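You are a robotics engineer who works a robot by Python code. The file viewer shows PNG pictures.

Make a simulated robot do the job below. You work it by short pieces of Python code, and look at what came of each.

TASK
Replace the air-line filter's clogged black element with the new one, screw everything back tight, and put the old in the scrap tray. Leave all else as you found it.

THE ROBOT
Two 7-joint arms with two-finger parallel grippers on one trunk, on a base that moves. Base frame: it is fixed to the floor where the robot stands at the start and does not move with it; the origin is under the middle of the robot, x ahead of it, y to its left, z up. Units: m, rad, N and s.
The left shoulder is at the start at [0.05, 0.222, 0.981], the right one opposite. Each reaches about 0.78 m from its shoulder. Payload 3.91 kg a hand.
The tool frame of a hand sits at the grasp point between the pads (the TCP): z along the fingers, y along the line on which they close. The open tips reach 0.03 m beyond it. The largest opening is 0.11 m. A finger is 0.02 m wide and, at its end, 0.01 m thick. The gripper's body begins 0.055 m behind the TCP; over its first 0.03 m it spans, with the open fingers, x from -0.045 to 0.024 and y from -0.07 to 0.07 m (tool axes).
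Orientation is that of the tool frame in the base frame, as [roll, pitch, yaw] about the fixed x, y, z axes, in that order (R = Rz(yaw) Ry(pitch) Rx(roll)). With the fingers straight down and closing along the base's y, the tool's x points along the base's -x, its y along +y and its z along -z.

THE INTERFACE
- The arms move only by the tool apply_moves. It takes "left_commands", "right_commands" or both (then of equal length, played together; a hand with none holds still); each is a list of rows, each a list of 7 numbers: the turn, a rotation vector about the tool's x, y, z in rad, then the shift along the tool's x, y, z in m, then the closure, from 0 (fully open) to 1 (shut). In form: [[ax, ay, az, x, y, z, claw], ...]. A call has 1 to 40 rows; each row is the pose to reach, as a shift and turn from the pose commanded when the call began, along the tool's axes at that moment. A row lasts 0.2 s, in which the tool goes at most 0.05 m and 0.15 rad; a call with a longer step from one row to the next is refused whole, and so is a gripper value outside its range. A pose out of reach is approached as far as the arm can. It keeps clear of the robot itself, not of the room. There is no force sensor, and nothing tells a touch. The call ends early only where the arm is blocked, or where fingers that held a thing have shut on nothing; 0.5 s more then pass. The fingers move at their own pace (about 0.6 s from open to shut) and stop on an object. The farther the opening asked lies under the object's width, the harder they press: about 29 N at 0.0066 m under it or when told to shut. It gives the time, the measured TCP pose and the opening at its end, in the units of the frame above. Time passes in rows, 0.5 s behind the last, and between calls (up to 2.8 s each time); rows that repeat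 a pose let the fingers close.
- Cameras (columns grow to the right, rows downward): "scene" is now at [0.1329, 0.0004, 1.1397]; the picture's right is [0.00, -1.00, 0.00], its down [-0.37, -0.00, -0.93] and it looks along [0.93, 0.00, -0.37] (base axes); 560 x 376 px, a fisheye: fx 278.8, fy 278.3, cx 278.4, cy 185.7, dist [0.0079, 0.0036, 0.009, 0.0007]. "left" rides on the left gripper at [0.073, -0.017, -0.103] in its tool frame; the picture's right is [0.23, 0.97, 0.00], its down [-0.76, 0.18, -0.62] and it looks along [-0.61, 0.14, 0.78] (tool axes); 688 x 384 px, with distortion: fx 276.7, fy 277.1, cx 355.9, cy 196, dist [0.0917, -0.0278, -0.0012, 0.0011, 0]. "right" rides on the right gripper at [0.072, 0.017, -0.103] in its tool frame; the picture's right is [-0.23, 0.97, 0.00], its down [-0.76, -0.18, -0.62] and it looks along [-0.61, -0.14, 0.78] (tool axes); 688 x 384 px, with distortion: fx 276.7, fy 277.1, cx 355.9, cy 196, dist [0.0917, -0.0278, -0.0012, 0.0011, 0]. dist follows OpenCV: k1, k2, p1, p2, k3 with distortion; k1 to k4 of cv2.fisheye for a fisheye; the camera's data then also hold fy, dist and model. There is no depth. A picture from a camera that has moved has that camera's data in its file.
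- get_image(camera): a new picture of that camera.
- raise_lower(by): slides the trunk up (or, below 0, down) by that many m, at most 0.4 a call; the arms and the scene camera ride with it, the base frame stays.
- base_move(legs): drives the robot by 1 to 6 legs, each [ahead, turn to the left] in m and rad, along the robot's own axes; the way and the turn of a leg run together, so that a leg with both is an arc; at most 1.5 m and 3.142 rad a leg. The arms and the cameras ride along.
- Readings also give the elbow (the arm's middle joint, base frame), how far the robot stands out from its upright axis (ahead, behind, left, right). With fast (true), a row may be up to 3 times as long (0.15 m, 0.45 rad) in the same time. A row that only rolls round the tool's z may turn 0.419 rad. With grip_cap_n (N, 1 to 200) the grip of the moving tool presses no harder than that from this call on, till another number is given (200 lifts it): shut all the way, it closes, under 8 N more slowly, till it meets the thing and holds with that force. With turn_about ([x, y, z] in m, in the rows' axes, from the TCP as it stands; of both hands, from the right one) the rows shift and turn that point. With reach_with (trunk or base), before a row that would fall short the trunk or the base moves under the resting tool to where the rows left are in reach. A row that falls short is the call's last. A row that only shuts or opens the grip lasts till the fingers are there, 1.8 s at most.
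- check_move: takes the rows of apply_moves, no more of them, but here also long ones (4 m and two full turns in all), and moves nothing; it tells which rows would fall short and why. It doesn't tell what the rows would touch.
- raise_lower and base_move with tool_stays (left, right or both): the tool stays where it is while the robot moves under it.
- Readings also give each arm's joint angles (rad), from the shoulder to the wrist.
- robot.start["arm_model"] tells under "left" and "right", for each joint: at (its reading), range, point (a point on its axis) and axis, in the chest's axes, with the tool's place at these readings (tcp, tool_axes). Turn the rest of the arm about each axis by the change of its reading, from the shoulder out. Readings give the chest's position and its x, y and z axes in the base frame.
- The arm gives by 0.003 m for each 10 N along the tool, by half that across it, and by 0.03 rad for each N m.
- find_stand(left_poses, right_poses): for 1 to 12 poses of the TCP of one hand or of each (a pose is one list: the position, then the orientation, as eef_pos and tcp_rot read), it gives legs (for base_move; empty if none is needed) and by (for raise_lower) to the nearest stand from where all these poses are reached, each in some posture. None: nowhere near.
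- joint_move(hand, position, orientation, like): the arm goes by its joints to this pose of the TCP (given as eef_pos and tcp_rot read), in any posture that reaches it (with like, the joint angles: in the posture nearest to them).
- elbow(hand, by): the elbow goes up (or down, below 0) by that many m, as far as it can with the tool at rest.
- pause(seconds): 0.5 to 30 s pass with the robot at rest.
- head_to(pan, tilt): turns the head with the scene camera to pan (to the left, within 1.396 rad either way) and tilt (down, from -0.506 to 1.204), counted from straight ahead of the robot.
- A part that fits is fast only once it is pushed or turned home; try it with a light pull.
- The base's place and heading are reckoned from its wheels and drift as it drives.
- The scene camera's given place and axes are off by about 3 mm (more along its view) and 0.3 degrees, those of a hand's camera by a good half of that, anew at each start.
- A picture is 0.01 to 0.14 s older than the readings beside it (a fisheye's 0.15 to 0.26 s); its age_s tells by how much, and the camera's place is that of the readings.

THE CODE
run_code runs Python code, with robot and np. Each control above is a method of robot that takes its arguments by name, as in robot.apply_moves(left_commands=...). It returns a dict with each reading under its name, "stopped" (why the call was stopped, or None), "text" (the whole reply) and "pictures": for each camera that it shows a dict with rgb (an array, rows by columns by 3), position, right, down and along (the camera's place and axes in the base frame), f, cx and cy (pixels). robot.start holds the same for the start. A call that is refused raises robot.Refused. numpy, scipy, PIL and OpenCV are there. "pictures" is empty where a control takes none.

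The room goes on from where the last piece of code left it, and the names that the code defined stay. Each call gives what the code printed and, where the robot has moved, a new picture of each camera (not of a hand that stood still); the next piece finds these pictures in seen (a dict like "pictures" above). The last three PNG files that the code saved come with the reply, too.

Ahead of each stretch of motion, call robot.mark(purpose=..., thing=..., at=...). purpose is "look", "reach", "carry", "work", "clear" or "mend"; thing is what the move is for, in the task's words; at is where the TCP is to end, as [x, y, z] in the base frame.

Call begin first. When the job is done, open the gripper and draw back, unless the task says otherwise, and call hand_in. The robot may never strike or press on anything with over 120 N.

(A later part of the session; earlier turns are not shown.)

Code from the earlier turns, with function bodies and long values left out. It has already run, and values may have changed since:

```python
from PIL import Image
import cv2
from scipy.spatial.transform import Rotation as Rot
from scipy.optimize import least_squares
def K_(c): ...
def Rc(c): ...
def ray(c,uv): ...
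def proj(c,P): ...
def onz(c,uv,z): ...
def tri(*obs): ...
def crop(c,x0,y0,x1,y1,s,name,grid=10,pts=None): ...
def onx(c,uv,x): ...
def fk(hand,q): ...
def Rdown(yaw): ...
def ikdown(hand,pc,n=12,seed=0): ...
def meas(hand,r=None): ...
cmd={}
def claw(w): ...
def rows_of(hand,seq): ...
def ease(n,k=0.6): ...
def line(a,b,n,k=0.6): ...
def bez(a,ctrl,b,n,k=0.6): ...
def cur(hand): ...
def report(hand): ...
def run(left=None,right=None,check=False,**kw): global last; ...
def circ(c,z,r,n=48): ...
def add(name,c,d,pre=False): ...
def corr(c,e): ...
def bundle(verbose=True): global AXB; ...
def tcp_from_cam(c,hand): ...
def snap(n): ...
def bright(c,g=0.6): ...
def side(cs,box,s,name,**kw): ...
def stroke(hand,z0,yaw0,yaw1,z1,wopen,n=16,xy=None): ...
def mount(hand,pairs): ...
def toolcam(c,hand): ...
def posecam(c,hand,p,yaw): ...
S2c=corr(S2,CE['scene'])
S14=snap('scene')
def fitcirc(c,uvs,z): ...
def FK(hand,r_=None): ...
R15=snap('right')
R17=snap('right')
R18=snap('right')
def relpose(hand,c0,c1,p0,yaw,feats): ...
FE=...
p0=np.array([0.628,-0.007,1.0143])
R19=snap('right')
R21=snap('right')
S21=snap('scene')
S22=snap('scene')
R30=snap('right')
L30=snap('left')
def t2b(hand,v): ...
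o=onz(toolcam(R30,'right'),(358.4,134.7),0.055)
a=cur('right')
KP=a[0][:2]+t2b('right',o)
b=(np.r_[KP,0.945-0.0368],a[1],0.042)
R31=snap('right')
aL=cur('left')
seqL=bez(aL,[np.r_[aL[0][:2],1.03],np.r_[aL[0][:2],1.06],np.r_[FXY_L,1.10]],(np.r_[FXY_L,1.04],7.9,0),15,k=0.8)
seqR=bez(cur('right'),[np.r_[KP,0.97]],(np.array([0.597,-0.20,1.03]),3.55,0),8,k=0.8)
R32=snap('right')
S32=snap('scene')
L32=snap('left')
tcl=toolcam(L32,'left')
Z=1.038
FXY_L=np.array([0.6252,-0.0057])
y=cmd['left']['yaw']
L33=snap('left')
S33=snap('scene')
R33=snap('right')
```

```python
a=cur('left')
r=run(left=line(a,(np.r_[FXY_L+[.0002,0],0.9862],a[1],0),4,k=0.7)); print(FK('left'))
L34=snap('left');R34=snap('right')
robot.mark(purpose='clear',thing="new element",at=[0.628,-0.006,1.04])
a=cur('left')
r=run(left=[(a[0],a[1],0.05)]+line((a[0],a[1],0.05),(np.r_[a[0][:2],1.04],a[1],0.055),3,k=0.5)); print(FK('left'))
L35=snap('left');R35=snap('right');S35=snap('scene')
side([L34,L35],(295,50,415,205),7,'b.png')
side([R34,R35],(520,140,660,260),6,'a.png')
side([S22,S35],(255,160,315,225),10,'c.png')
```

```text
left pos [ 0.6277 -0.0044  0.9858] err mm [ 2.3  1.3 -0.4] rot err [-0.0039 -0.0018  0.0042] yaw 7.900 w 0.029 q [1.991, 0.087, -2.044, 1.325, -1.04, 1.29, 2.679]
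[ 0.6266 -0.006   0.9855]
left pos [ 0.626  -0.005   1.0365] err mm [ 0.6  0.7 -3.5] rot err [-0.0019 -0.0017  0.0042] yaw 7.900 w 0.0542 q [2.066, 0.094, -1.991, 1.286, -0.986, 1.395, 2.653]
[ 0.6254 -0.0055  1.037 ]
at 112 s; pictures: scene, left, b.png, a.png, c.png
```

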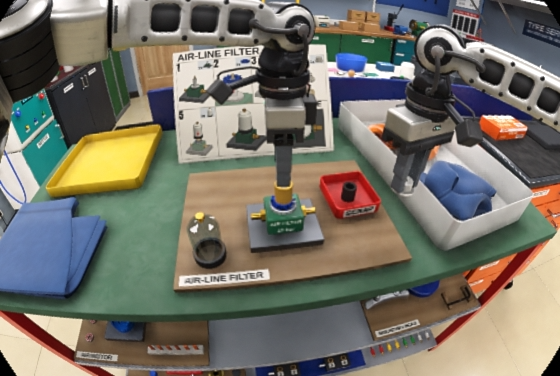

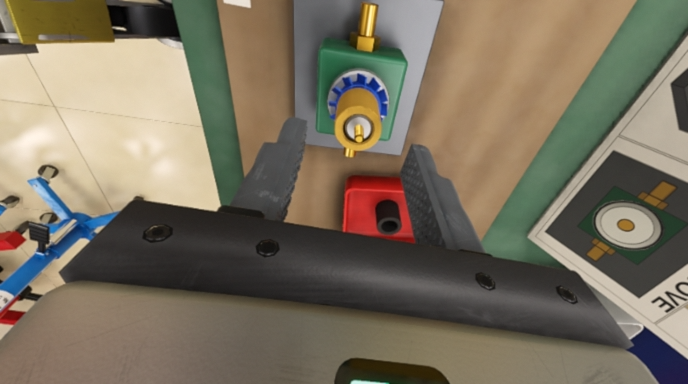

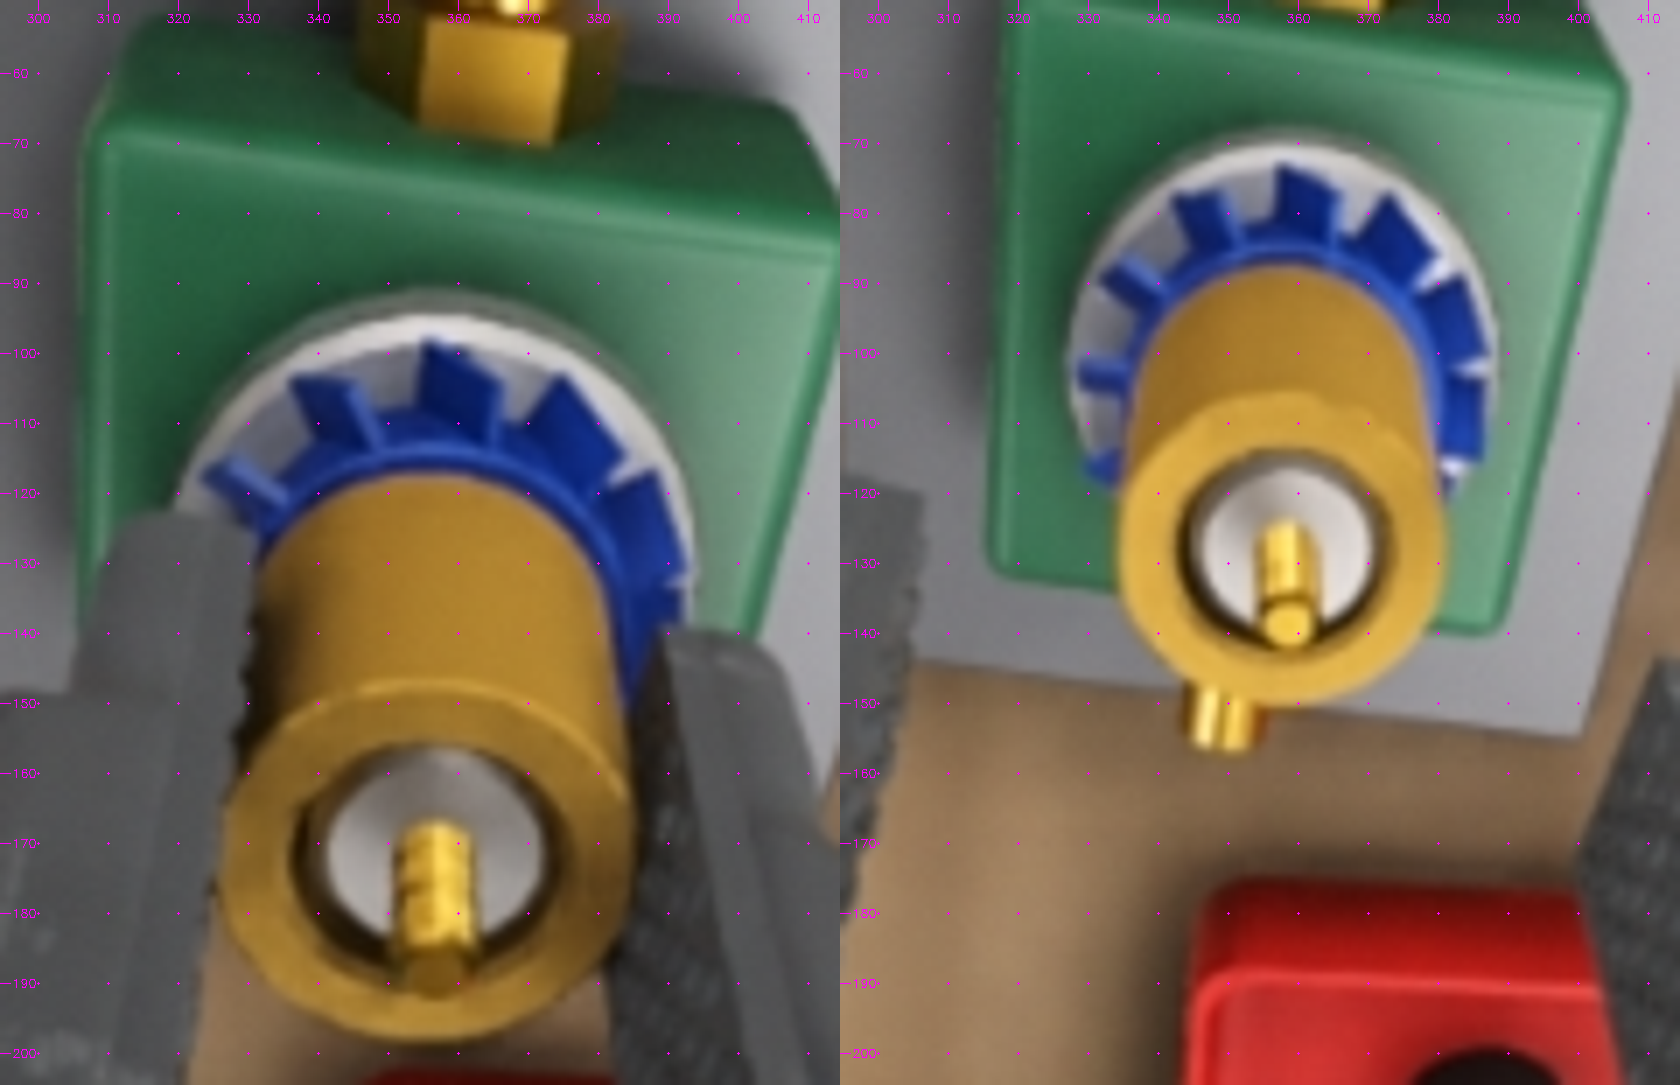

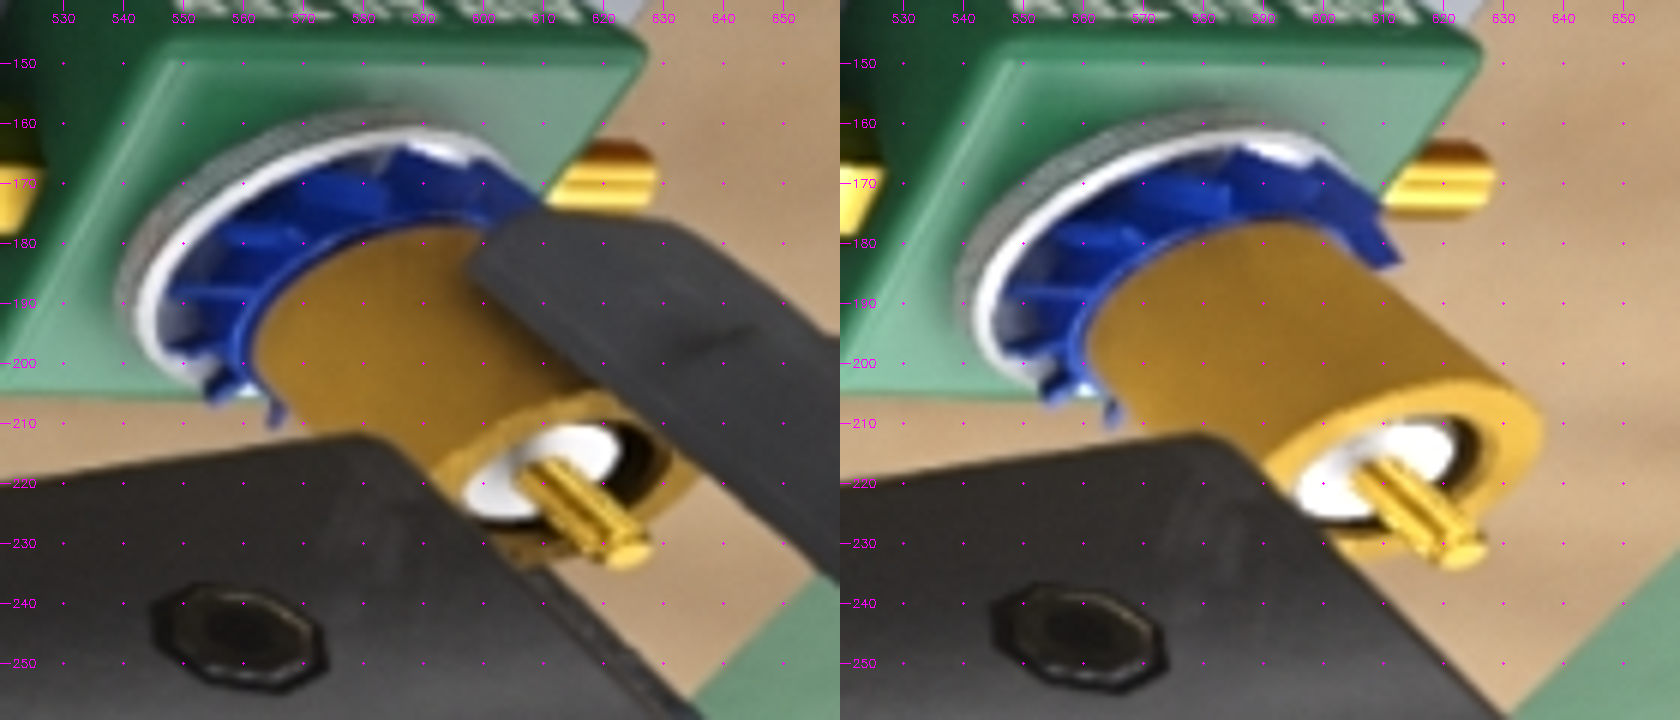

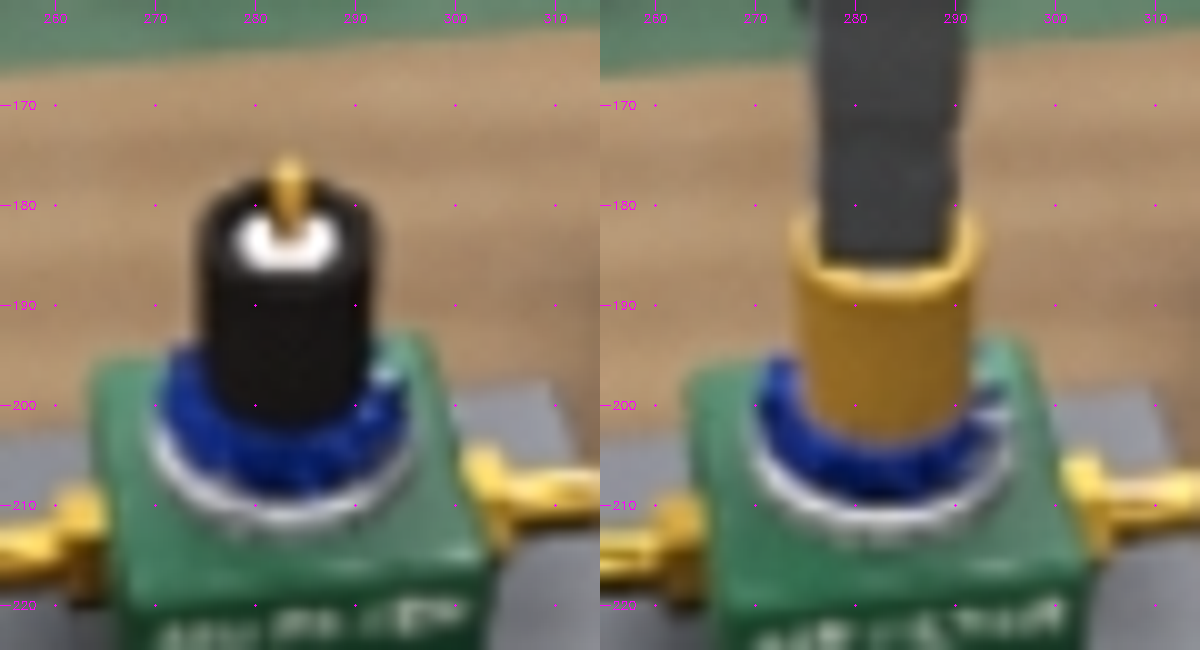

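```python
for P,yaw in [((0.60,0.19,1.06),6.9),((0.60,0.19,1.09),7.1),((0.58,0.19,1.09),7.2),((0.56,0.18,1.09),7.3),((0.56,0.18,1.11),7.5),((0.56,0.18,1.14),7.9),((0.56,0.18,1.16),8.0),((0.55,0.18,1.06),7.2)]:
    c=posecam(L35,'left',P,yaw); u=proj(c,[[0.628,-0.007,z] for z in (1.0,0.977,0.93)]); print(P,yaw,u.round(0).tolist())
```

```text
(0.6, 0.19, 1.06) 6.9 [[527.0, 260.0], [515.0, 240.0], [495.0, 208.0]]
(0.6, 0.19, 1.09) 7.1 [[474.0, 253.0], [467.0, 237.0], [455.0, 209.0]]
(0.58, 0.19, 1.09) 7.2 [[475.0, 255.0], [468.0, 239.0], [456.0, 211.0]]
(0.56, 0.18, 1.09) 7.3 [[475.0, 253.0], [468.0, 236.0], [456.0, 208.0]]
(0.56, 0.18, 1.11) 7.5 [[435.0, 251.0], [430.0, 236.0], [423.0, 210.0]]
(0.56, 0.18, 1.14) 7.9 [[367.0, 243.0], [367.0, 230.0], [366.0, 208.0]]
(0.56, 0.18, 1.16) 8.0 [[352.0, 232.0], [352.0, 220.0], [353.0, 199.0]]
(0.55, 0.18, 1.06) 7.2 [[519.0, 267.0], [508.0, 247.0], [489.0, 214.0]]
at 112 s; pictures: none, as the robot has not moved
```

```python
robot.mark(purpose='carry',thing="element's retaining knob",at=[0.628,-0.007,1.017])
aL=cur('left')
seqL=bez(aL,[np.r_[aL[0][:2]+[-.01,.03],1.08]],(np.array([0.558,0.20,1.05]),8.0,0.078),10,k=0.8)
a=cur('right'); FXY_R=np.array([0.6285,-0.008])
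seqR=[a]*2+bez(a,[[0.615,-0.09,1.07],np.r_[FXY_R,1.075]],(np.r_[FXY_R,1.034],3.87,0),11,k=0.8)
r=run(left=seqL,right=seqR); print(FK('right'),FK('left'))
R36=snap('right');S36=snap('scene');L36=snap('left')
side([R21,R36],(295,50,415,195),7,'a.png')
side([bright(x,.7) for x in (S21,S36)],(255,145,315,225),10,'c.png')
```

```text
left pos [0.5583 0.2026 1.0506] err mm [0.3 2.6 0.6] rot err [-0.0047 -0.0023 -0.0018] yaw 8.000 w 0.077 q [2.316, 0.784, -2.15, 1.89, -1.089, 1.414, 2.63]
right pos [ 0.6284 -0.0051  1.0334] err mm [-0.1  2.9 -0.6] rot err [ 0.0011 -0.0004 -0.0028] yaw 3.870 w 0.0247 q [1.808, 0.182, -1.609, 1.304, -1.346, 1.637, -2.742]
[ 0.6279 -0.006   1.0338] [0.5577 0.2031 1.0495]
at 115 s; pictures: scene, right, left, a.png, c.png
```

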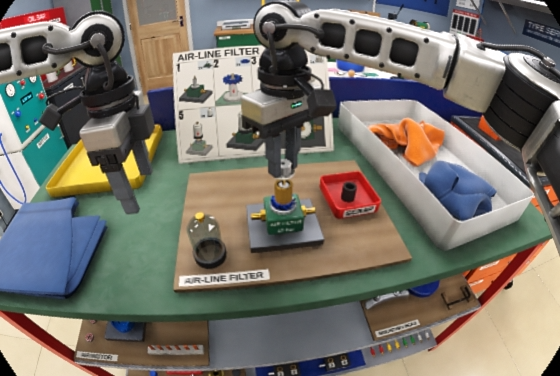

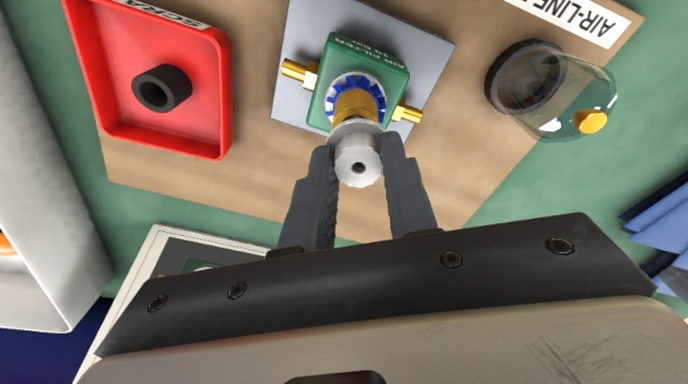

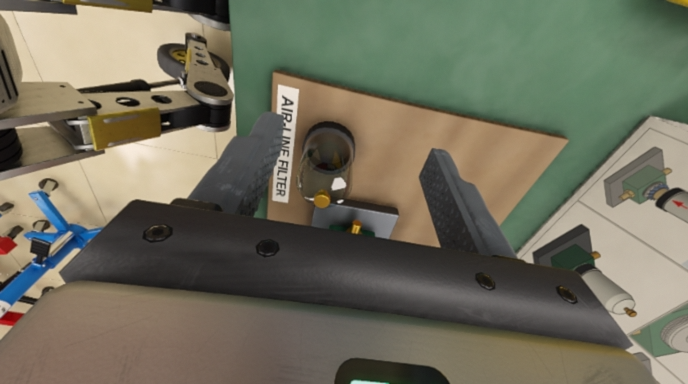

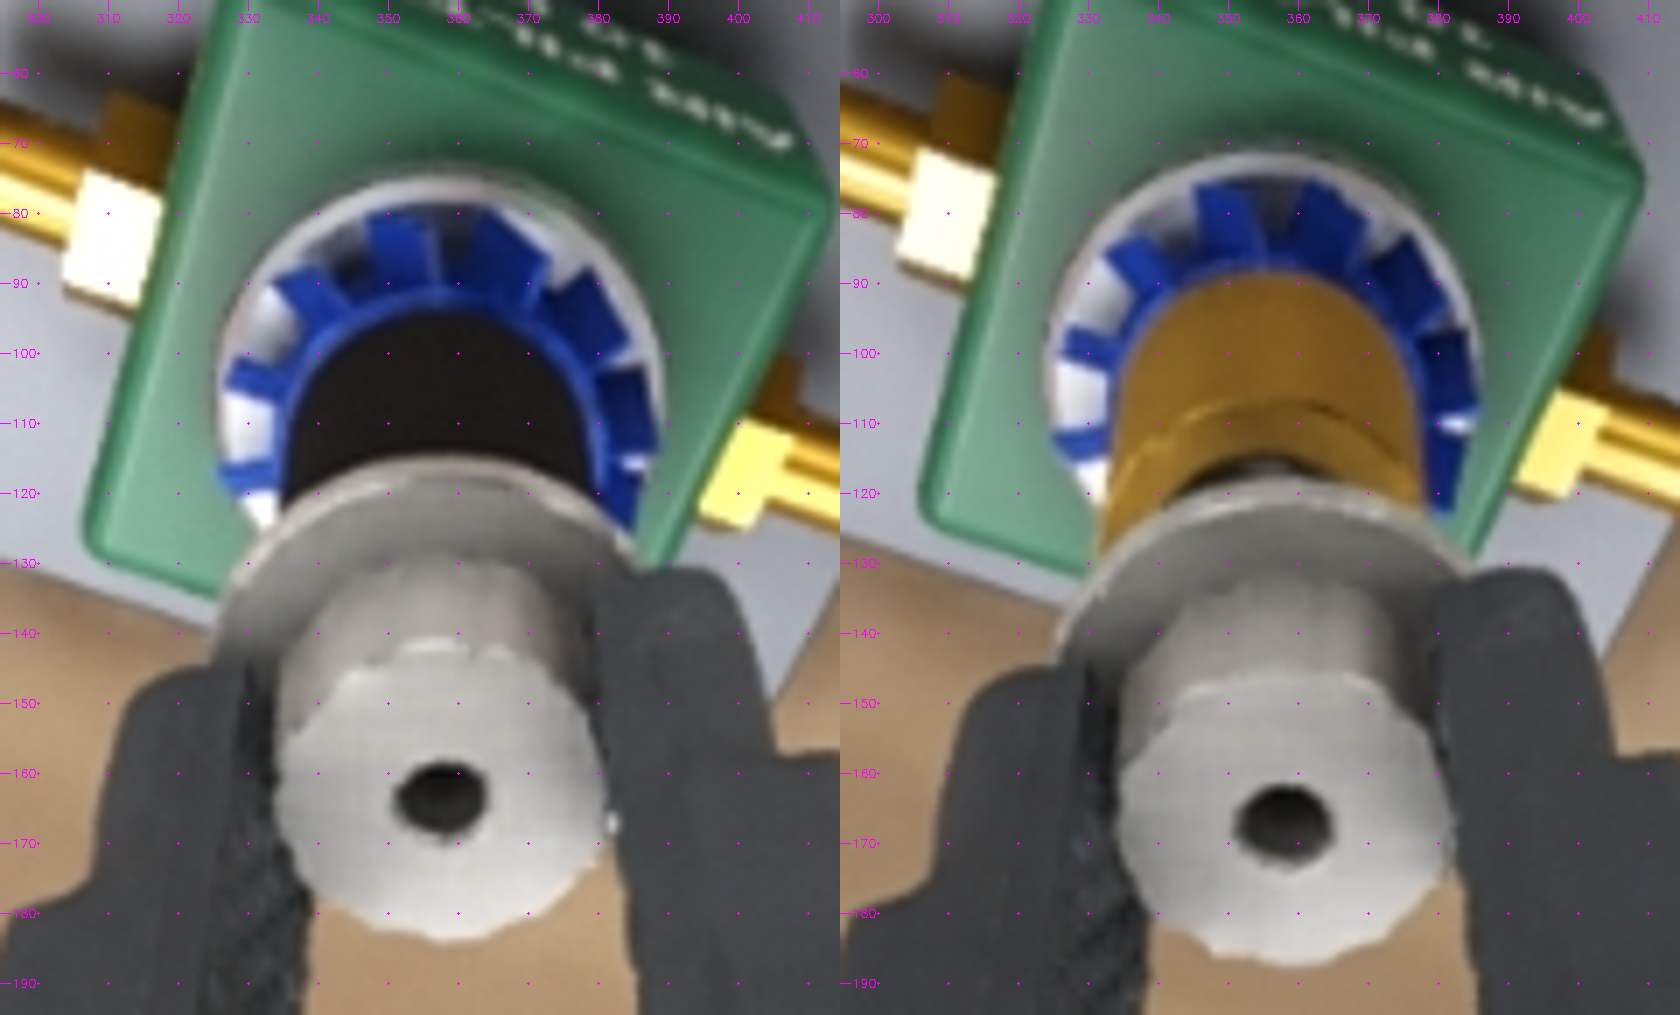

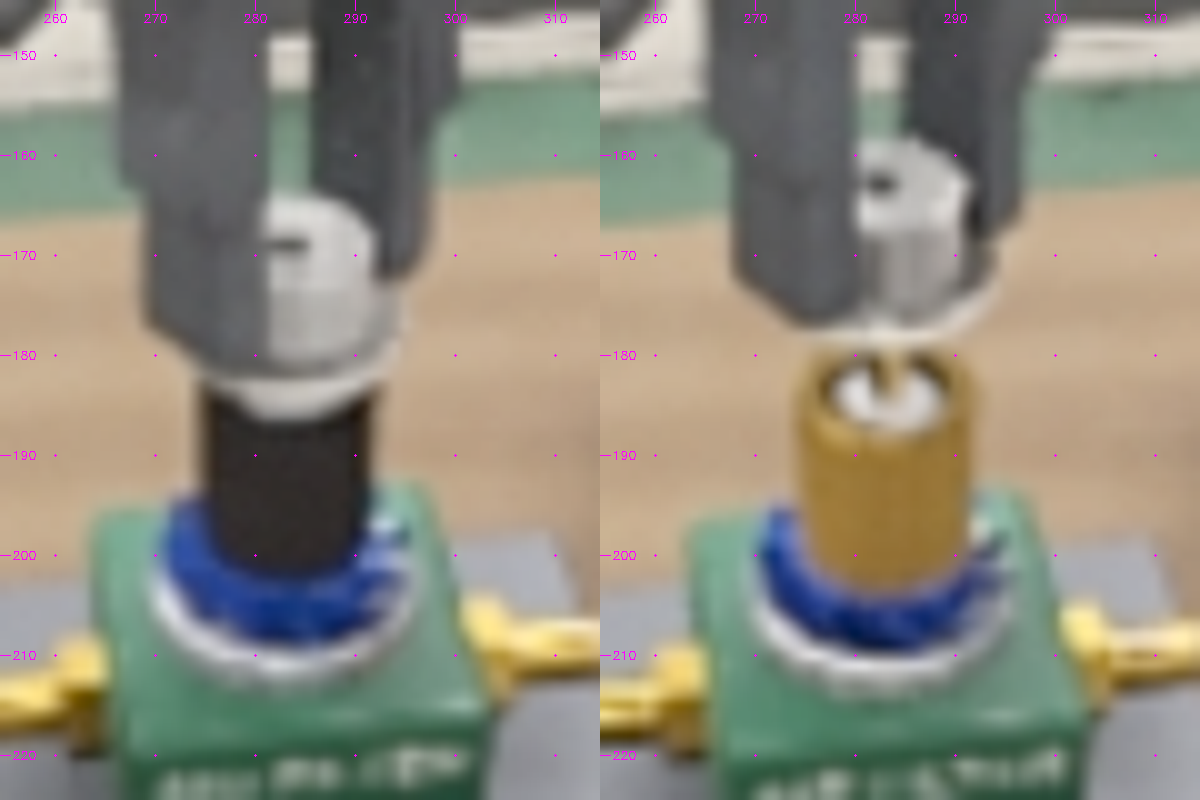

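```python
def relpose(hand,c0,c1,p0,yaw,feats,guess=(0,0,0,0,0,0),quiet=False):
    cam=posecam(c0,hand,p0,yaw); p0=np.array(p0)
    uv=np.array([f[:2] for f in feats],np.float32); X=np.array([onz(cam,f[:2],f[2]) for f in feats])
    def nrm(c):
        g=cv2.cvtColor(c['rgb'],cv2.COLOR_RGB2GRAY).astype(np.float32); g=np.log(g+15); return g-cv2.GaussianBlur(g,(0,0),3)
    g0,g1=nrm(c0),nrm(c1)
    def pr(x,X):
        return proj(cam,Rot.from_rotvec(x[3:]).inv().apply(X-p0-x[:3])+p0)
    x=np.array(guess,float); W=8; Sx=6
    for it in range(2):
        uv1=[];ok=[]
        for f_,Xi in zip(feats,X):
            Q=np.array([Xi,Xi+[.003,0,0],Xi+[0,.003,0]]); u0=proj(cam,Q); u1=pr(x,Q)
            A=cv2.getAffineTransform((u1-u1[0]+W).astype(np.float32),u0.astype(np.float32))
            T=cv2.warpAffine(g0,A,(2*W+1,2*W+1),flags=cv2.INTER_CUBIC|cv2.WARP_INVERSE_MAP)
            I=cv2.warpAffine(g1,np.array([[1,0,u1[0,0]-W-Sx],[0,1,u1[0,1]-W-Sx]]),(2*(W+Sx)+1,)*2,flags=cv2.INTER_CUBIC|cv2.WARP_INVERSE_MAP)
            M=cv2.matchTemplate(cv2.resize(I,None,fx=8,fy=8,interpolation=cv2.INTER_CUBIC),cv2.resize(T,None,fx=8,fy=8,interpolation=cv2.INTER_CUBIC),cv2.TM_CCOEFF_NORMED)
            _,mv,_,ml=cv2.minMaxLoc(M); uv1.append(u1[0]+np.array(ml)/8-Sx); ok.append(mv>0.75)
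        uv1=np.array(uv1); ok=np.array(ok)
        s=least_squares(lambda x:(pr(x,X[ok])-uv1[ok]).ravel(),x,x_scale=1e-3,loss='soft_l1',f_scale=.2); x=s.x
    if not quiet: print('shift mm',np.round(x[:3]*1e3,2),'rot',x[3:],'rms %.2f'%np.sqrt(np.mean(s.fun**2)),'n',ok.sum())
    return x
for nm,c,g,uvk in [('R18',R18,.002,(358,166)),('R19',R19,.003,(358,166.3)),('R21',R21,.012,(357.6,163.5)),('R36',R36,.0195,(358,167.5))]:
    x=relpose('right',R17,c,p0,3.87,FE,(0,0,g,0,0,0))
    for zk in (0.017,0.018):
        k=onz(toolcam(c,'right'),uvk,zk); k[2]=0.035
        print(nm,zk,p0+x[:3]+Rot.from_rotvec(x[3:]).apply(Rdown(3.87)@k))
k=onz(toolcam(c,'right'),(357.6,165.5),0.018); print('R17',p0+Rdown(3.87)@k)
```

```text
shift mm [-0.63 -0.61  2.1 ] rot [-0.0027  0.0018 -0.0205] rms 0.09 n 17
R18 0.017 [ 0.6267 -0.0081  0.9814]
R18 0.018 [ 0.6273 -0.0078  0.9814]
shift mm [-0.53 -0.53  2.67] rot [-0.0019  0.0041 -0.0022] rms 0.19 n 17
R19 0.017 [ 0.6269 -0.0079  0.982 ]
R19 0.018 [ 0.6275 -0.0076  0.982 ]
shift mm [-0.35 -0.34 11.89] rot [ 0.0041 -0.004  -0.0053] rms 0.34 n 17
R21 0.017 [ 0.626  -0.0085  0.9912]
R21 0.018 [ 0.6266 -0.0082  0.9912]
shift mm [-1.21  0.93 20.5 ] rot [ 0.0048 -0.0031 -0.0064] rms 0.49 n 16
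R36 0.017 [ 0.6271 -0.0059  0.9998]
R36 0.018 [ 0.6277 -0.0056  0.9998]
R17 [ 0.6278 -0.0074  0.9963]
at 115 s; pictures: none, as the robot has not moved
```

```python
FXY_R=np.array([0.6286,-0.0099])
r=run(right=[(np.r_[FXY_R,z],3.87,0) for z in (1.031,1.027,1.024,1.021)]); print(FK('right'))
R37=snap('right');S37=snap('scene')
x=relpose('right',R17,R37,p0,3.87,FE,(0,0,.0075,0,0,0))
side([R36,R37],(295,50,415,195),7,'a.png')
```

```text
right pos [ 0.6286 -0.0084  1.0219] err mm [0.  1.5 0.9] rot err [ 0.0046 -0.0013 -0.0038] yaw 3.870 w 0.0247 q [1.806, 0.197, -1.641, 1.328, -1.34, 1.6, -2.74]
[ 0.6277 -0.009   1.023 ]
shift mm [-1.14 -1.98  9.68] rot [ 0.0054 -0.0036 -0.0074] rms 0.30 n 16
at 116 s; pictures: scene, right, a.png
```

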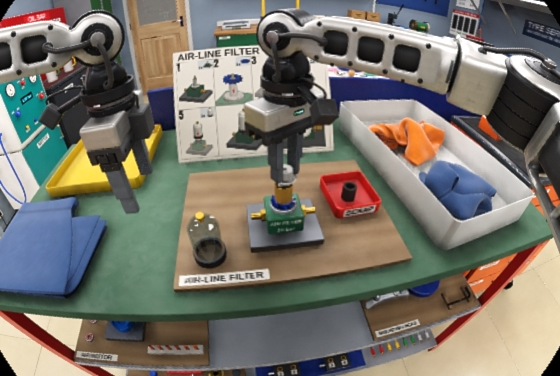

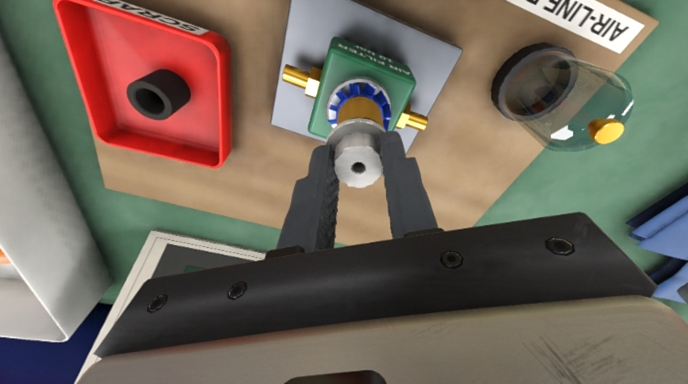

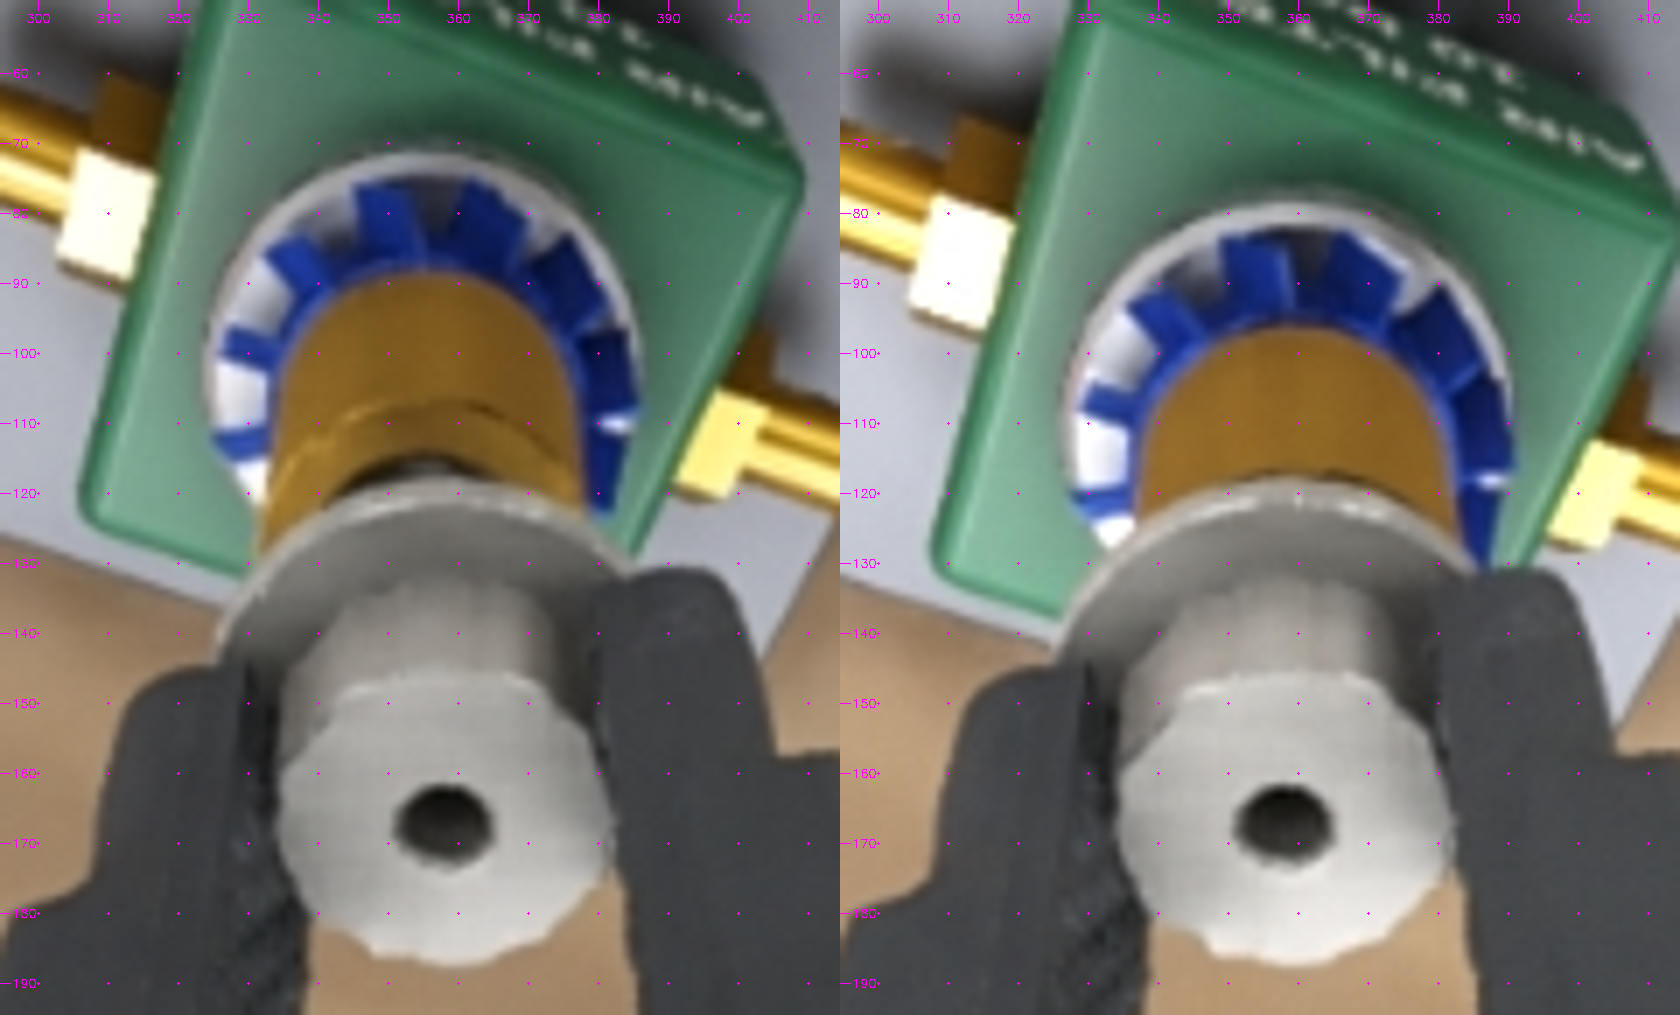

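```python
FXY_R=np.array([0.6286,-0.0089])
r=run(right=[(np.r_[FXY_R,z],3.87,0) for z in (1.021,1.019)]); print(FK('right'))
R38=snap('right');S38=snap('scene')
x=relpose('right',R17,R38,p0,3.87,FE,(-.001,-.001,.0075,0,0,0))
side([R37,R38],(295,50,415,195),7,'a.png')
```

```text
right pos [ 0.6277 -0.0086  1.0183] err mm [-0.9  0.3 -0.7] rot err [ 0.0026  0.001  -0.0038] yaw 3.870 w 0.0247 q [1.799, 0.195, -1.644, 1.328, -1.346, 1.595, -2.737]
[ 0.628  -0.0085  1.0191]
shift mm [-1.2  -1.48  5.25] rot [ 0.0033 -0.0017 -0.0078] rms 0.27 n 16
at 117 s; pictures: scene, right, a.png
```

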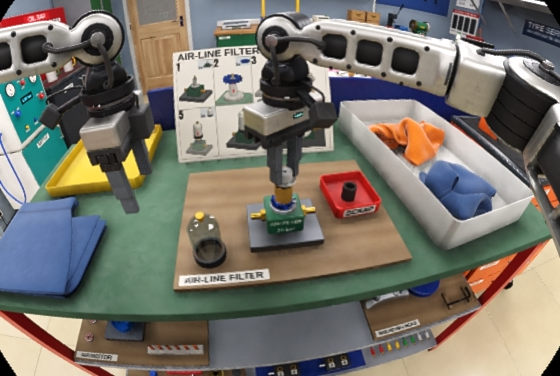

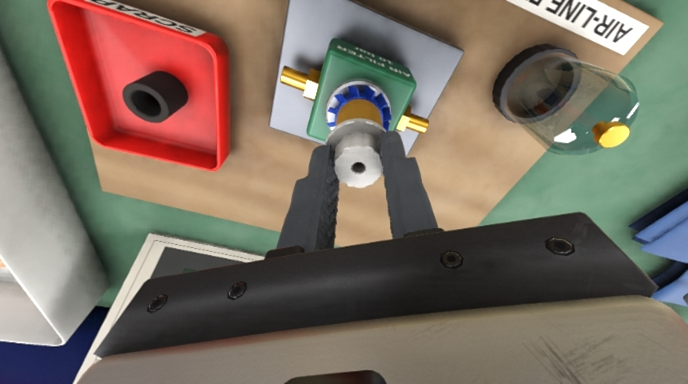

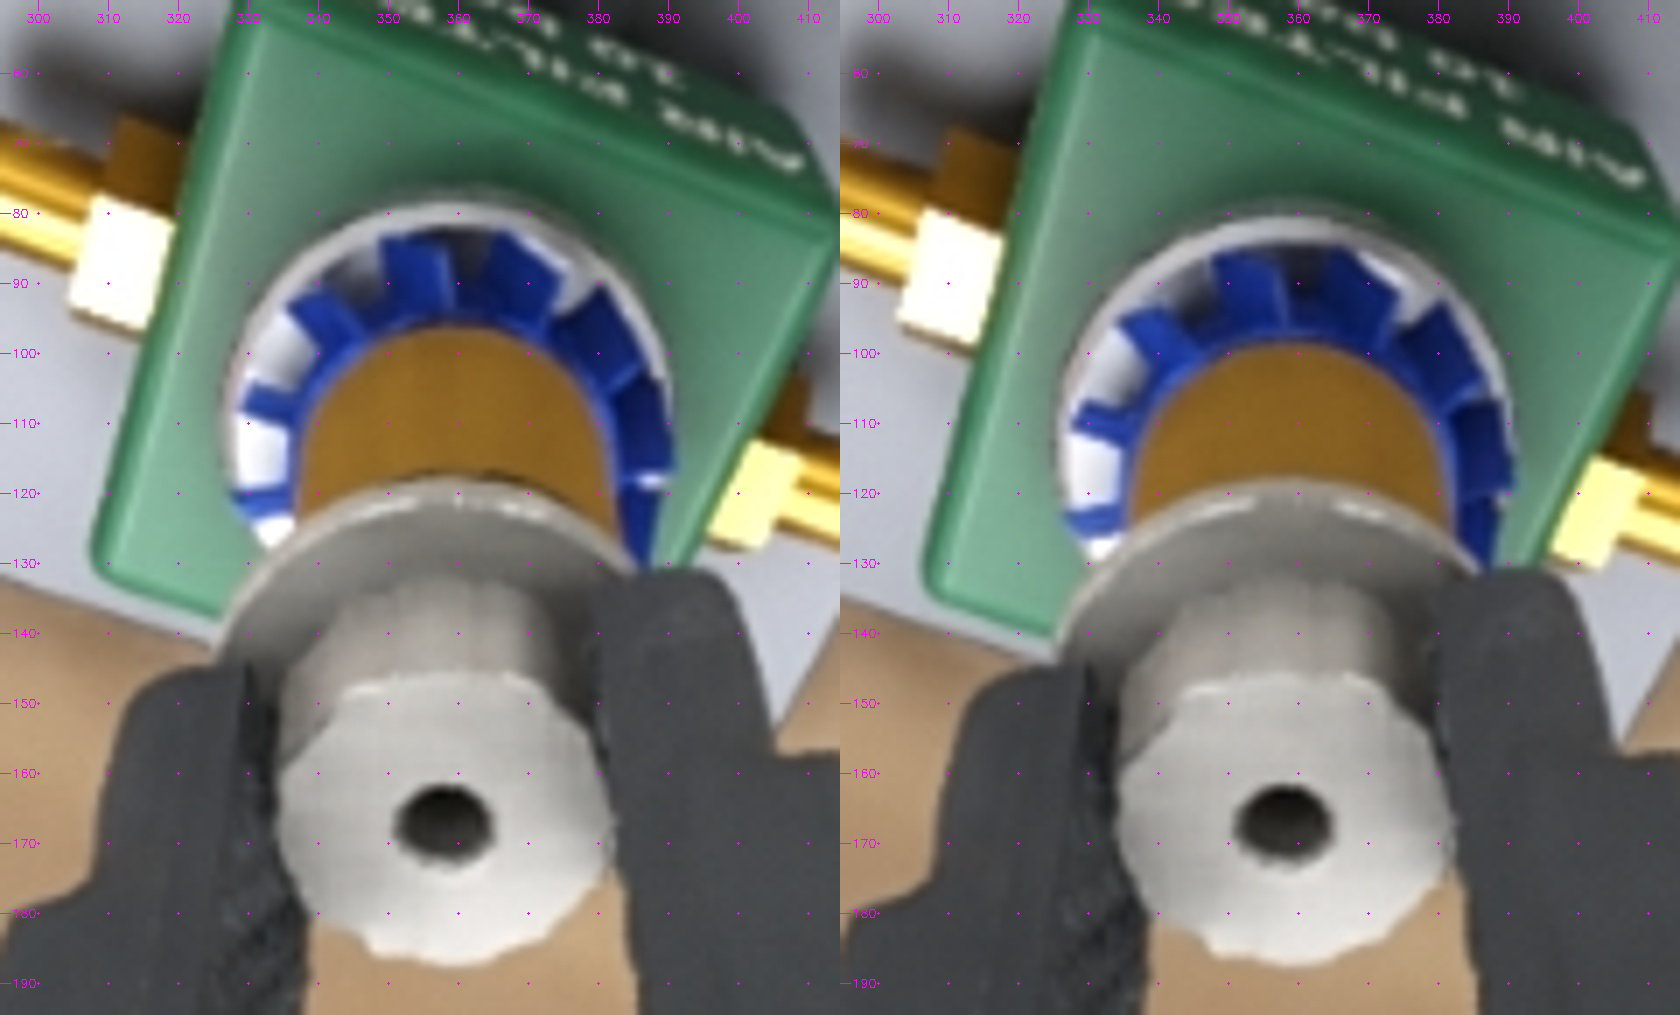

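```python
robot.mark(purpose='work',thing="element's retaining knob",at=[0.628,-0.007,1.013])
FXY_R=np.array([0.6288,-0.0085])
a=cur('right'); b=(np.r_[FXY_R,1.0146],3.87,0)
r=run(right=line(a,b,2,k=0.3)); print(FK('right'))
R39=snap('right')
def hole(c,g=(358,166)):
    im=cv2.cvtColor(c['rgb'],cv2.COLOR_RGB2GRAY).astype(float); x0,y0=int(g[0])-11,int(g[1])-10
    w=im[y0:y0+21,x0:x0+23]; lo,hi=w.min(),np.median(w); m=np.clip((hi*0.8-w)/(hi*0.8-lo-0.35*(hi-lo)),0,1)
    Y,X=np.mgrid[:21,:23]; return np.array([(m*X).sum()/m.sum()+x0,(m*Y).sum()/m.sum()+y0])
AXK=np.array([0.6278,-0.0074])
def knobz(c,x,p,yaw):
    o,d=ray(toolcam(c,'right'),hole(c)); Rw=Rot.from_rotvec(x[3:]).as_matrix()@Rdown(yaw); o=p+x[:3]+Rw@o; d=Rw@d
    t=(AXK-o[:2])@d[:2]/(d[:2]@d[:2]); return o+t*d
for c,g in ((R17,0),(R18,.002),(R19,.003),(R38,.005),(R39,.003)):
    x=relpose('right',R17,c,p0,3.87,FE,(-.0005,-.0005,g,0,0,0)); print(knobz(c,x,p0,3.87))
r=run(right=line(cur('right'),(np.r_[FXY_R,1.0135],-1.93,0),17,k=0.3)); print(FK('right')); kin=5.8
R40=snap('right');S40=snap('scene')
side([R15,R40],(295,50,415,195),7,'a.png')
side([bright(x,.7) for x in (S14,S40)],(245,145,325,255),8,'c.png')
Image.fromarray(R15['rgb']).resize((1376,768)).save('b.png')
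```

```text
right pos [ 0.629  -0.0068  1.0162] err mm [0.2 1.7 1.6] rot err [ 0.0033  0.0002 -0.0038] yaw 3.870 w 0.0247 q [1.794, 0.194, -1.648, 1.33, -1.349, 1.592, -2.737]
[ 0.6276 -0.0084  1.0156]
shift mm [ 0.02  0.02 -0.01] rot [-0.0001  0.0002 -0.    ] rms 0.00 n 17
[ 0.6279 -0.0075  0.9962]
shift mm [-0.63 -0.6   2.09] rot [-0.0027  0.0019 -0.0204] rms 0.10 n 17
[ 0.6278 -0.0075  0.9972]
shift mm [-0.51 -0.52  2.67] rot [-0.002   0.0042 -0.0022] rms 0.21 n 17
[ 0.6278 -0.0074  0.9983]
shift mm [-1.16 -1.42  5.24] rot [ 0.0028 -0.0015 -0.0079] rms 0.27 n 16
[ 0.628  -0.0078  1.0004]
shift mm [-0.94 -0.81  2.17] rot [ 0.0024 -0.0018 -0.0069] rms 0.21 n 16
[ 0.6278 -0.0075  0.9982]
right pos [ 0.6285 -0.0069  1.0133] err mm [-0.3  1.6 -0.2] rot err [-0.0002 -0.0006 -0.003 ] yaw -1.930 w 0.0247 q [2.18, 0.035, -2.255, 1.326, -0.763, 1.215, 2.85]
[ 0.6284 -0.008   1.0145]
at 121 s; pictures: scene, right, a.png, c.png, b.png
```

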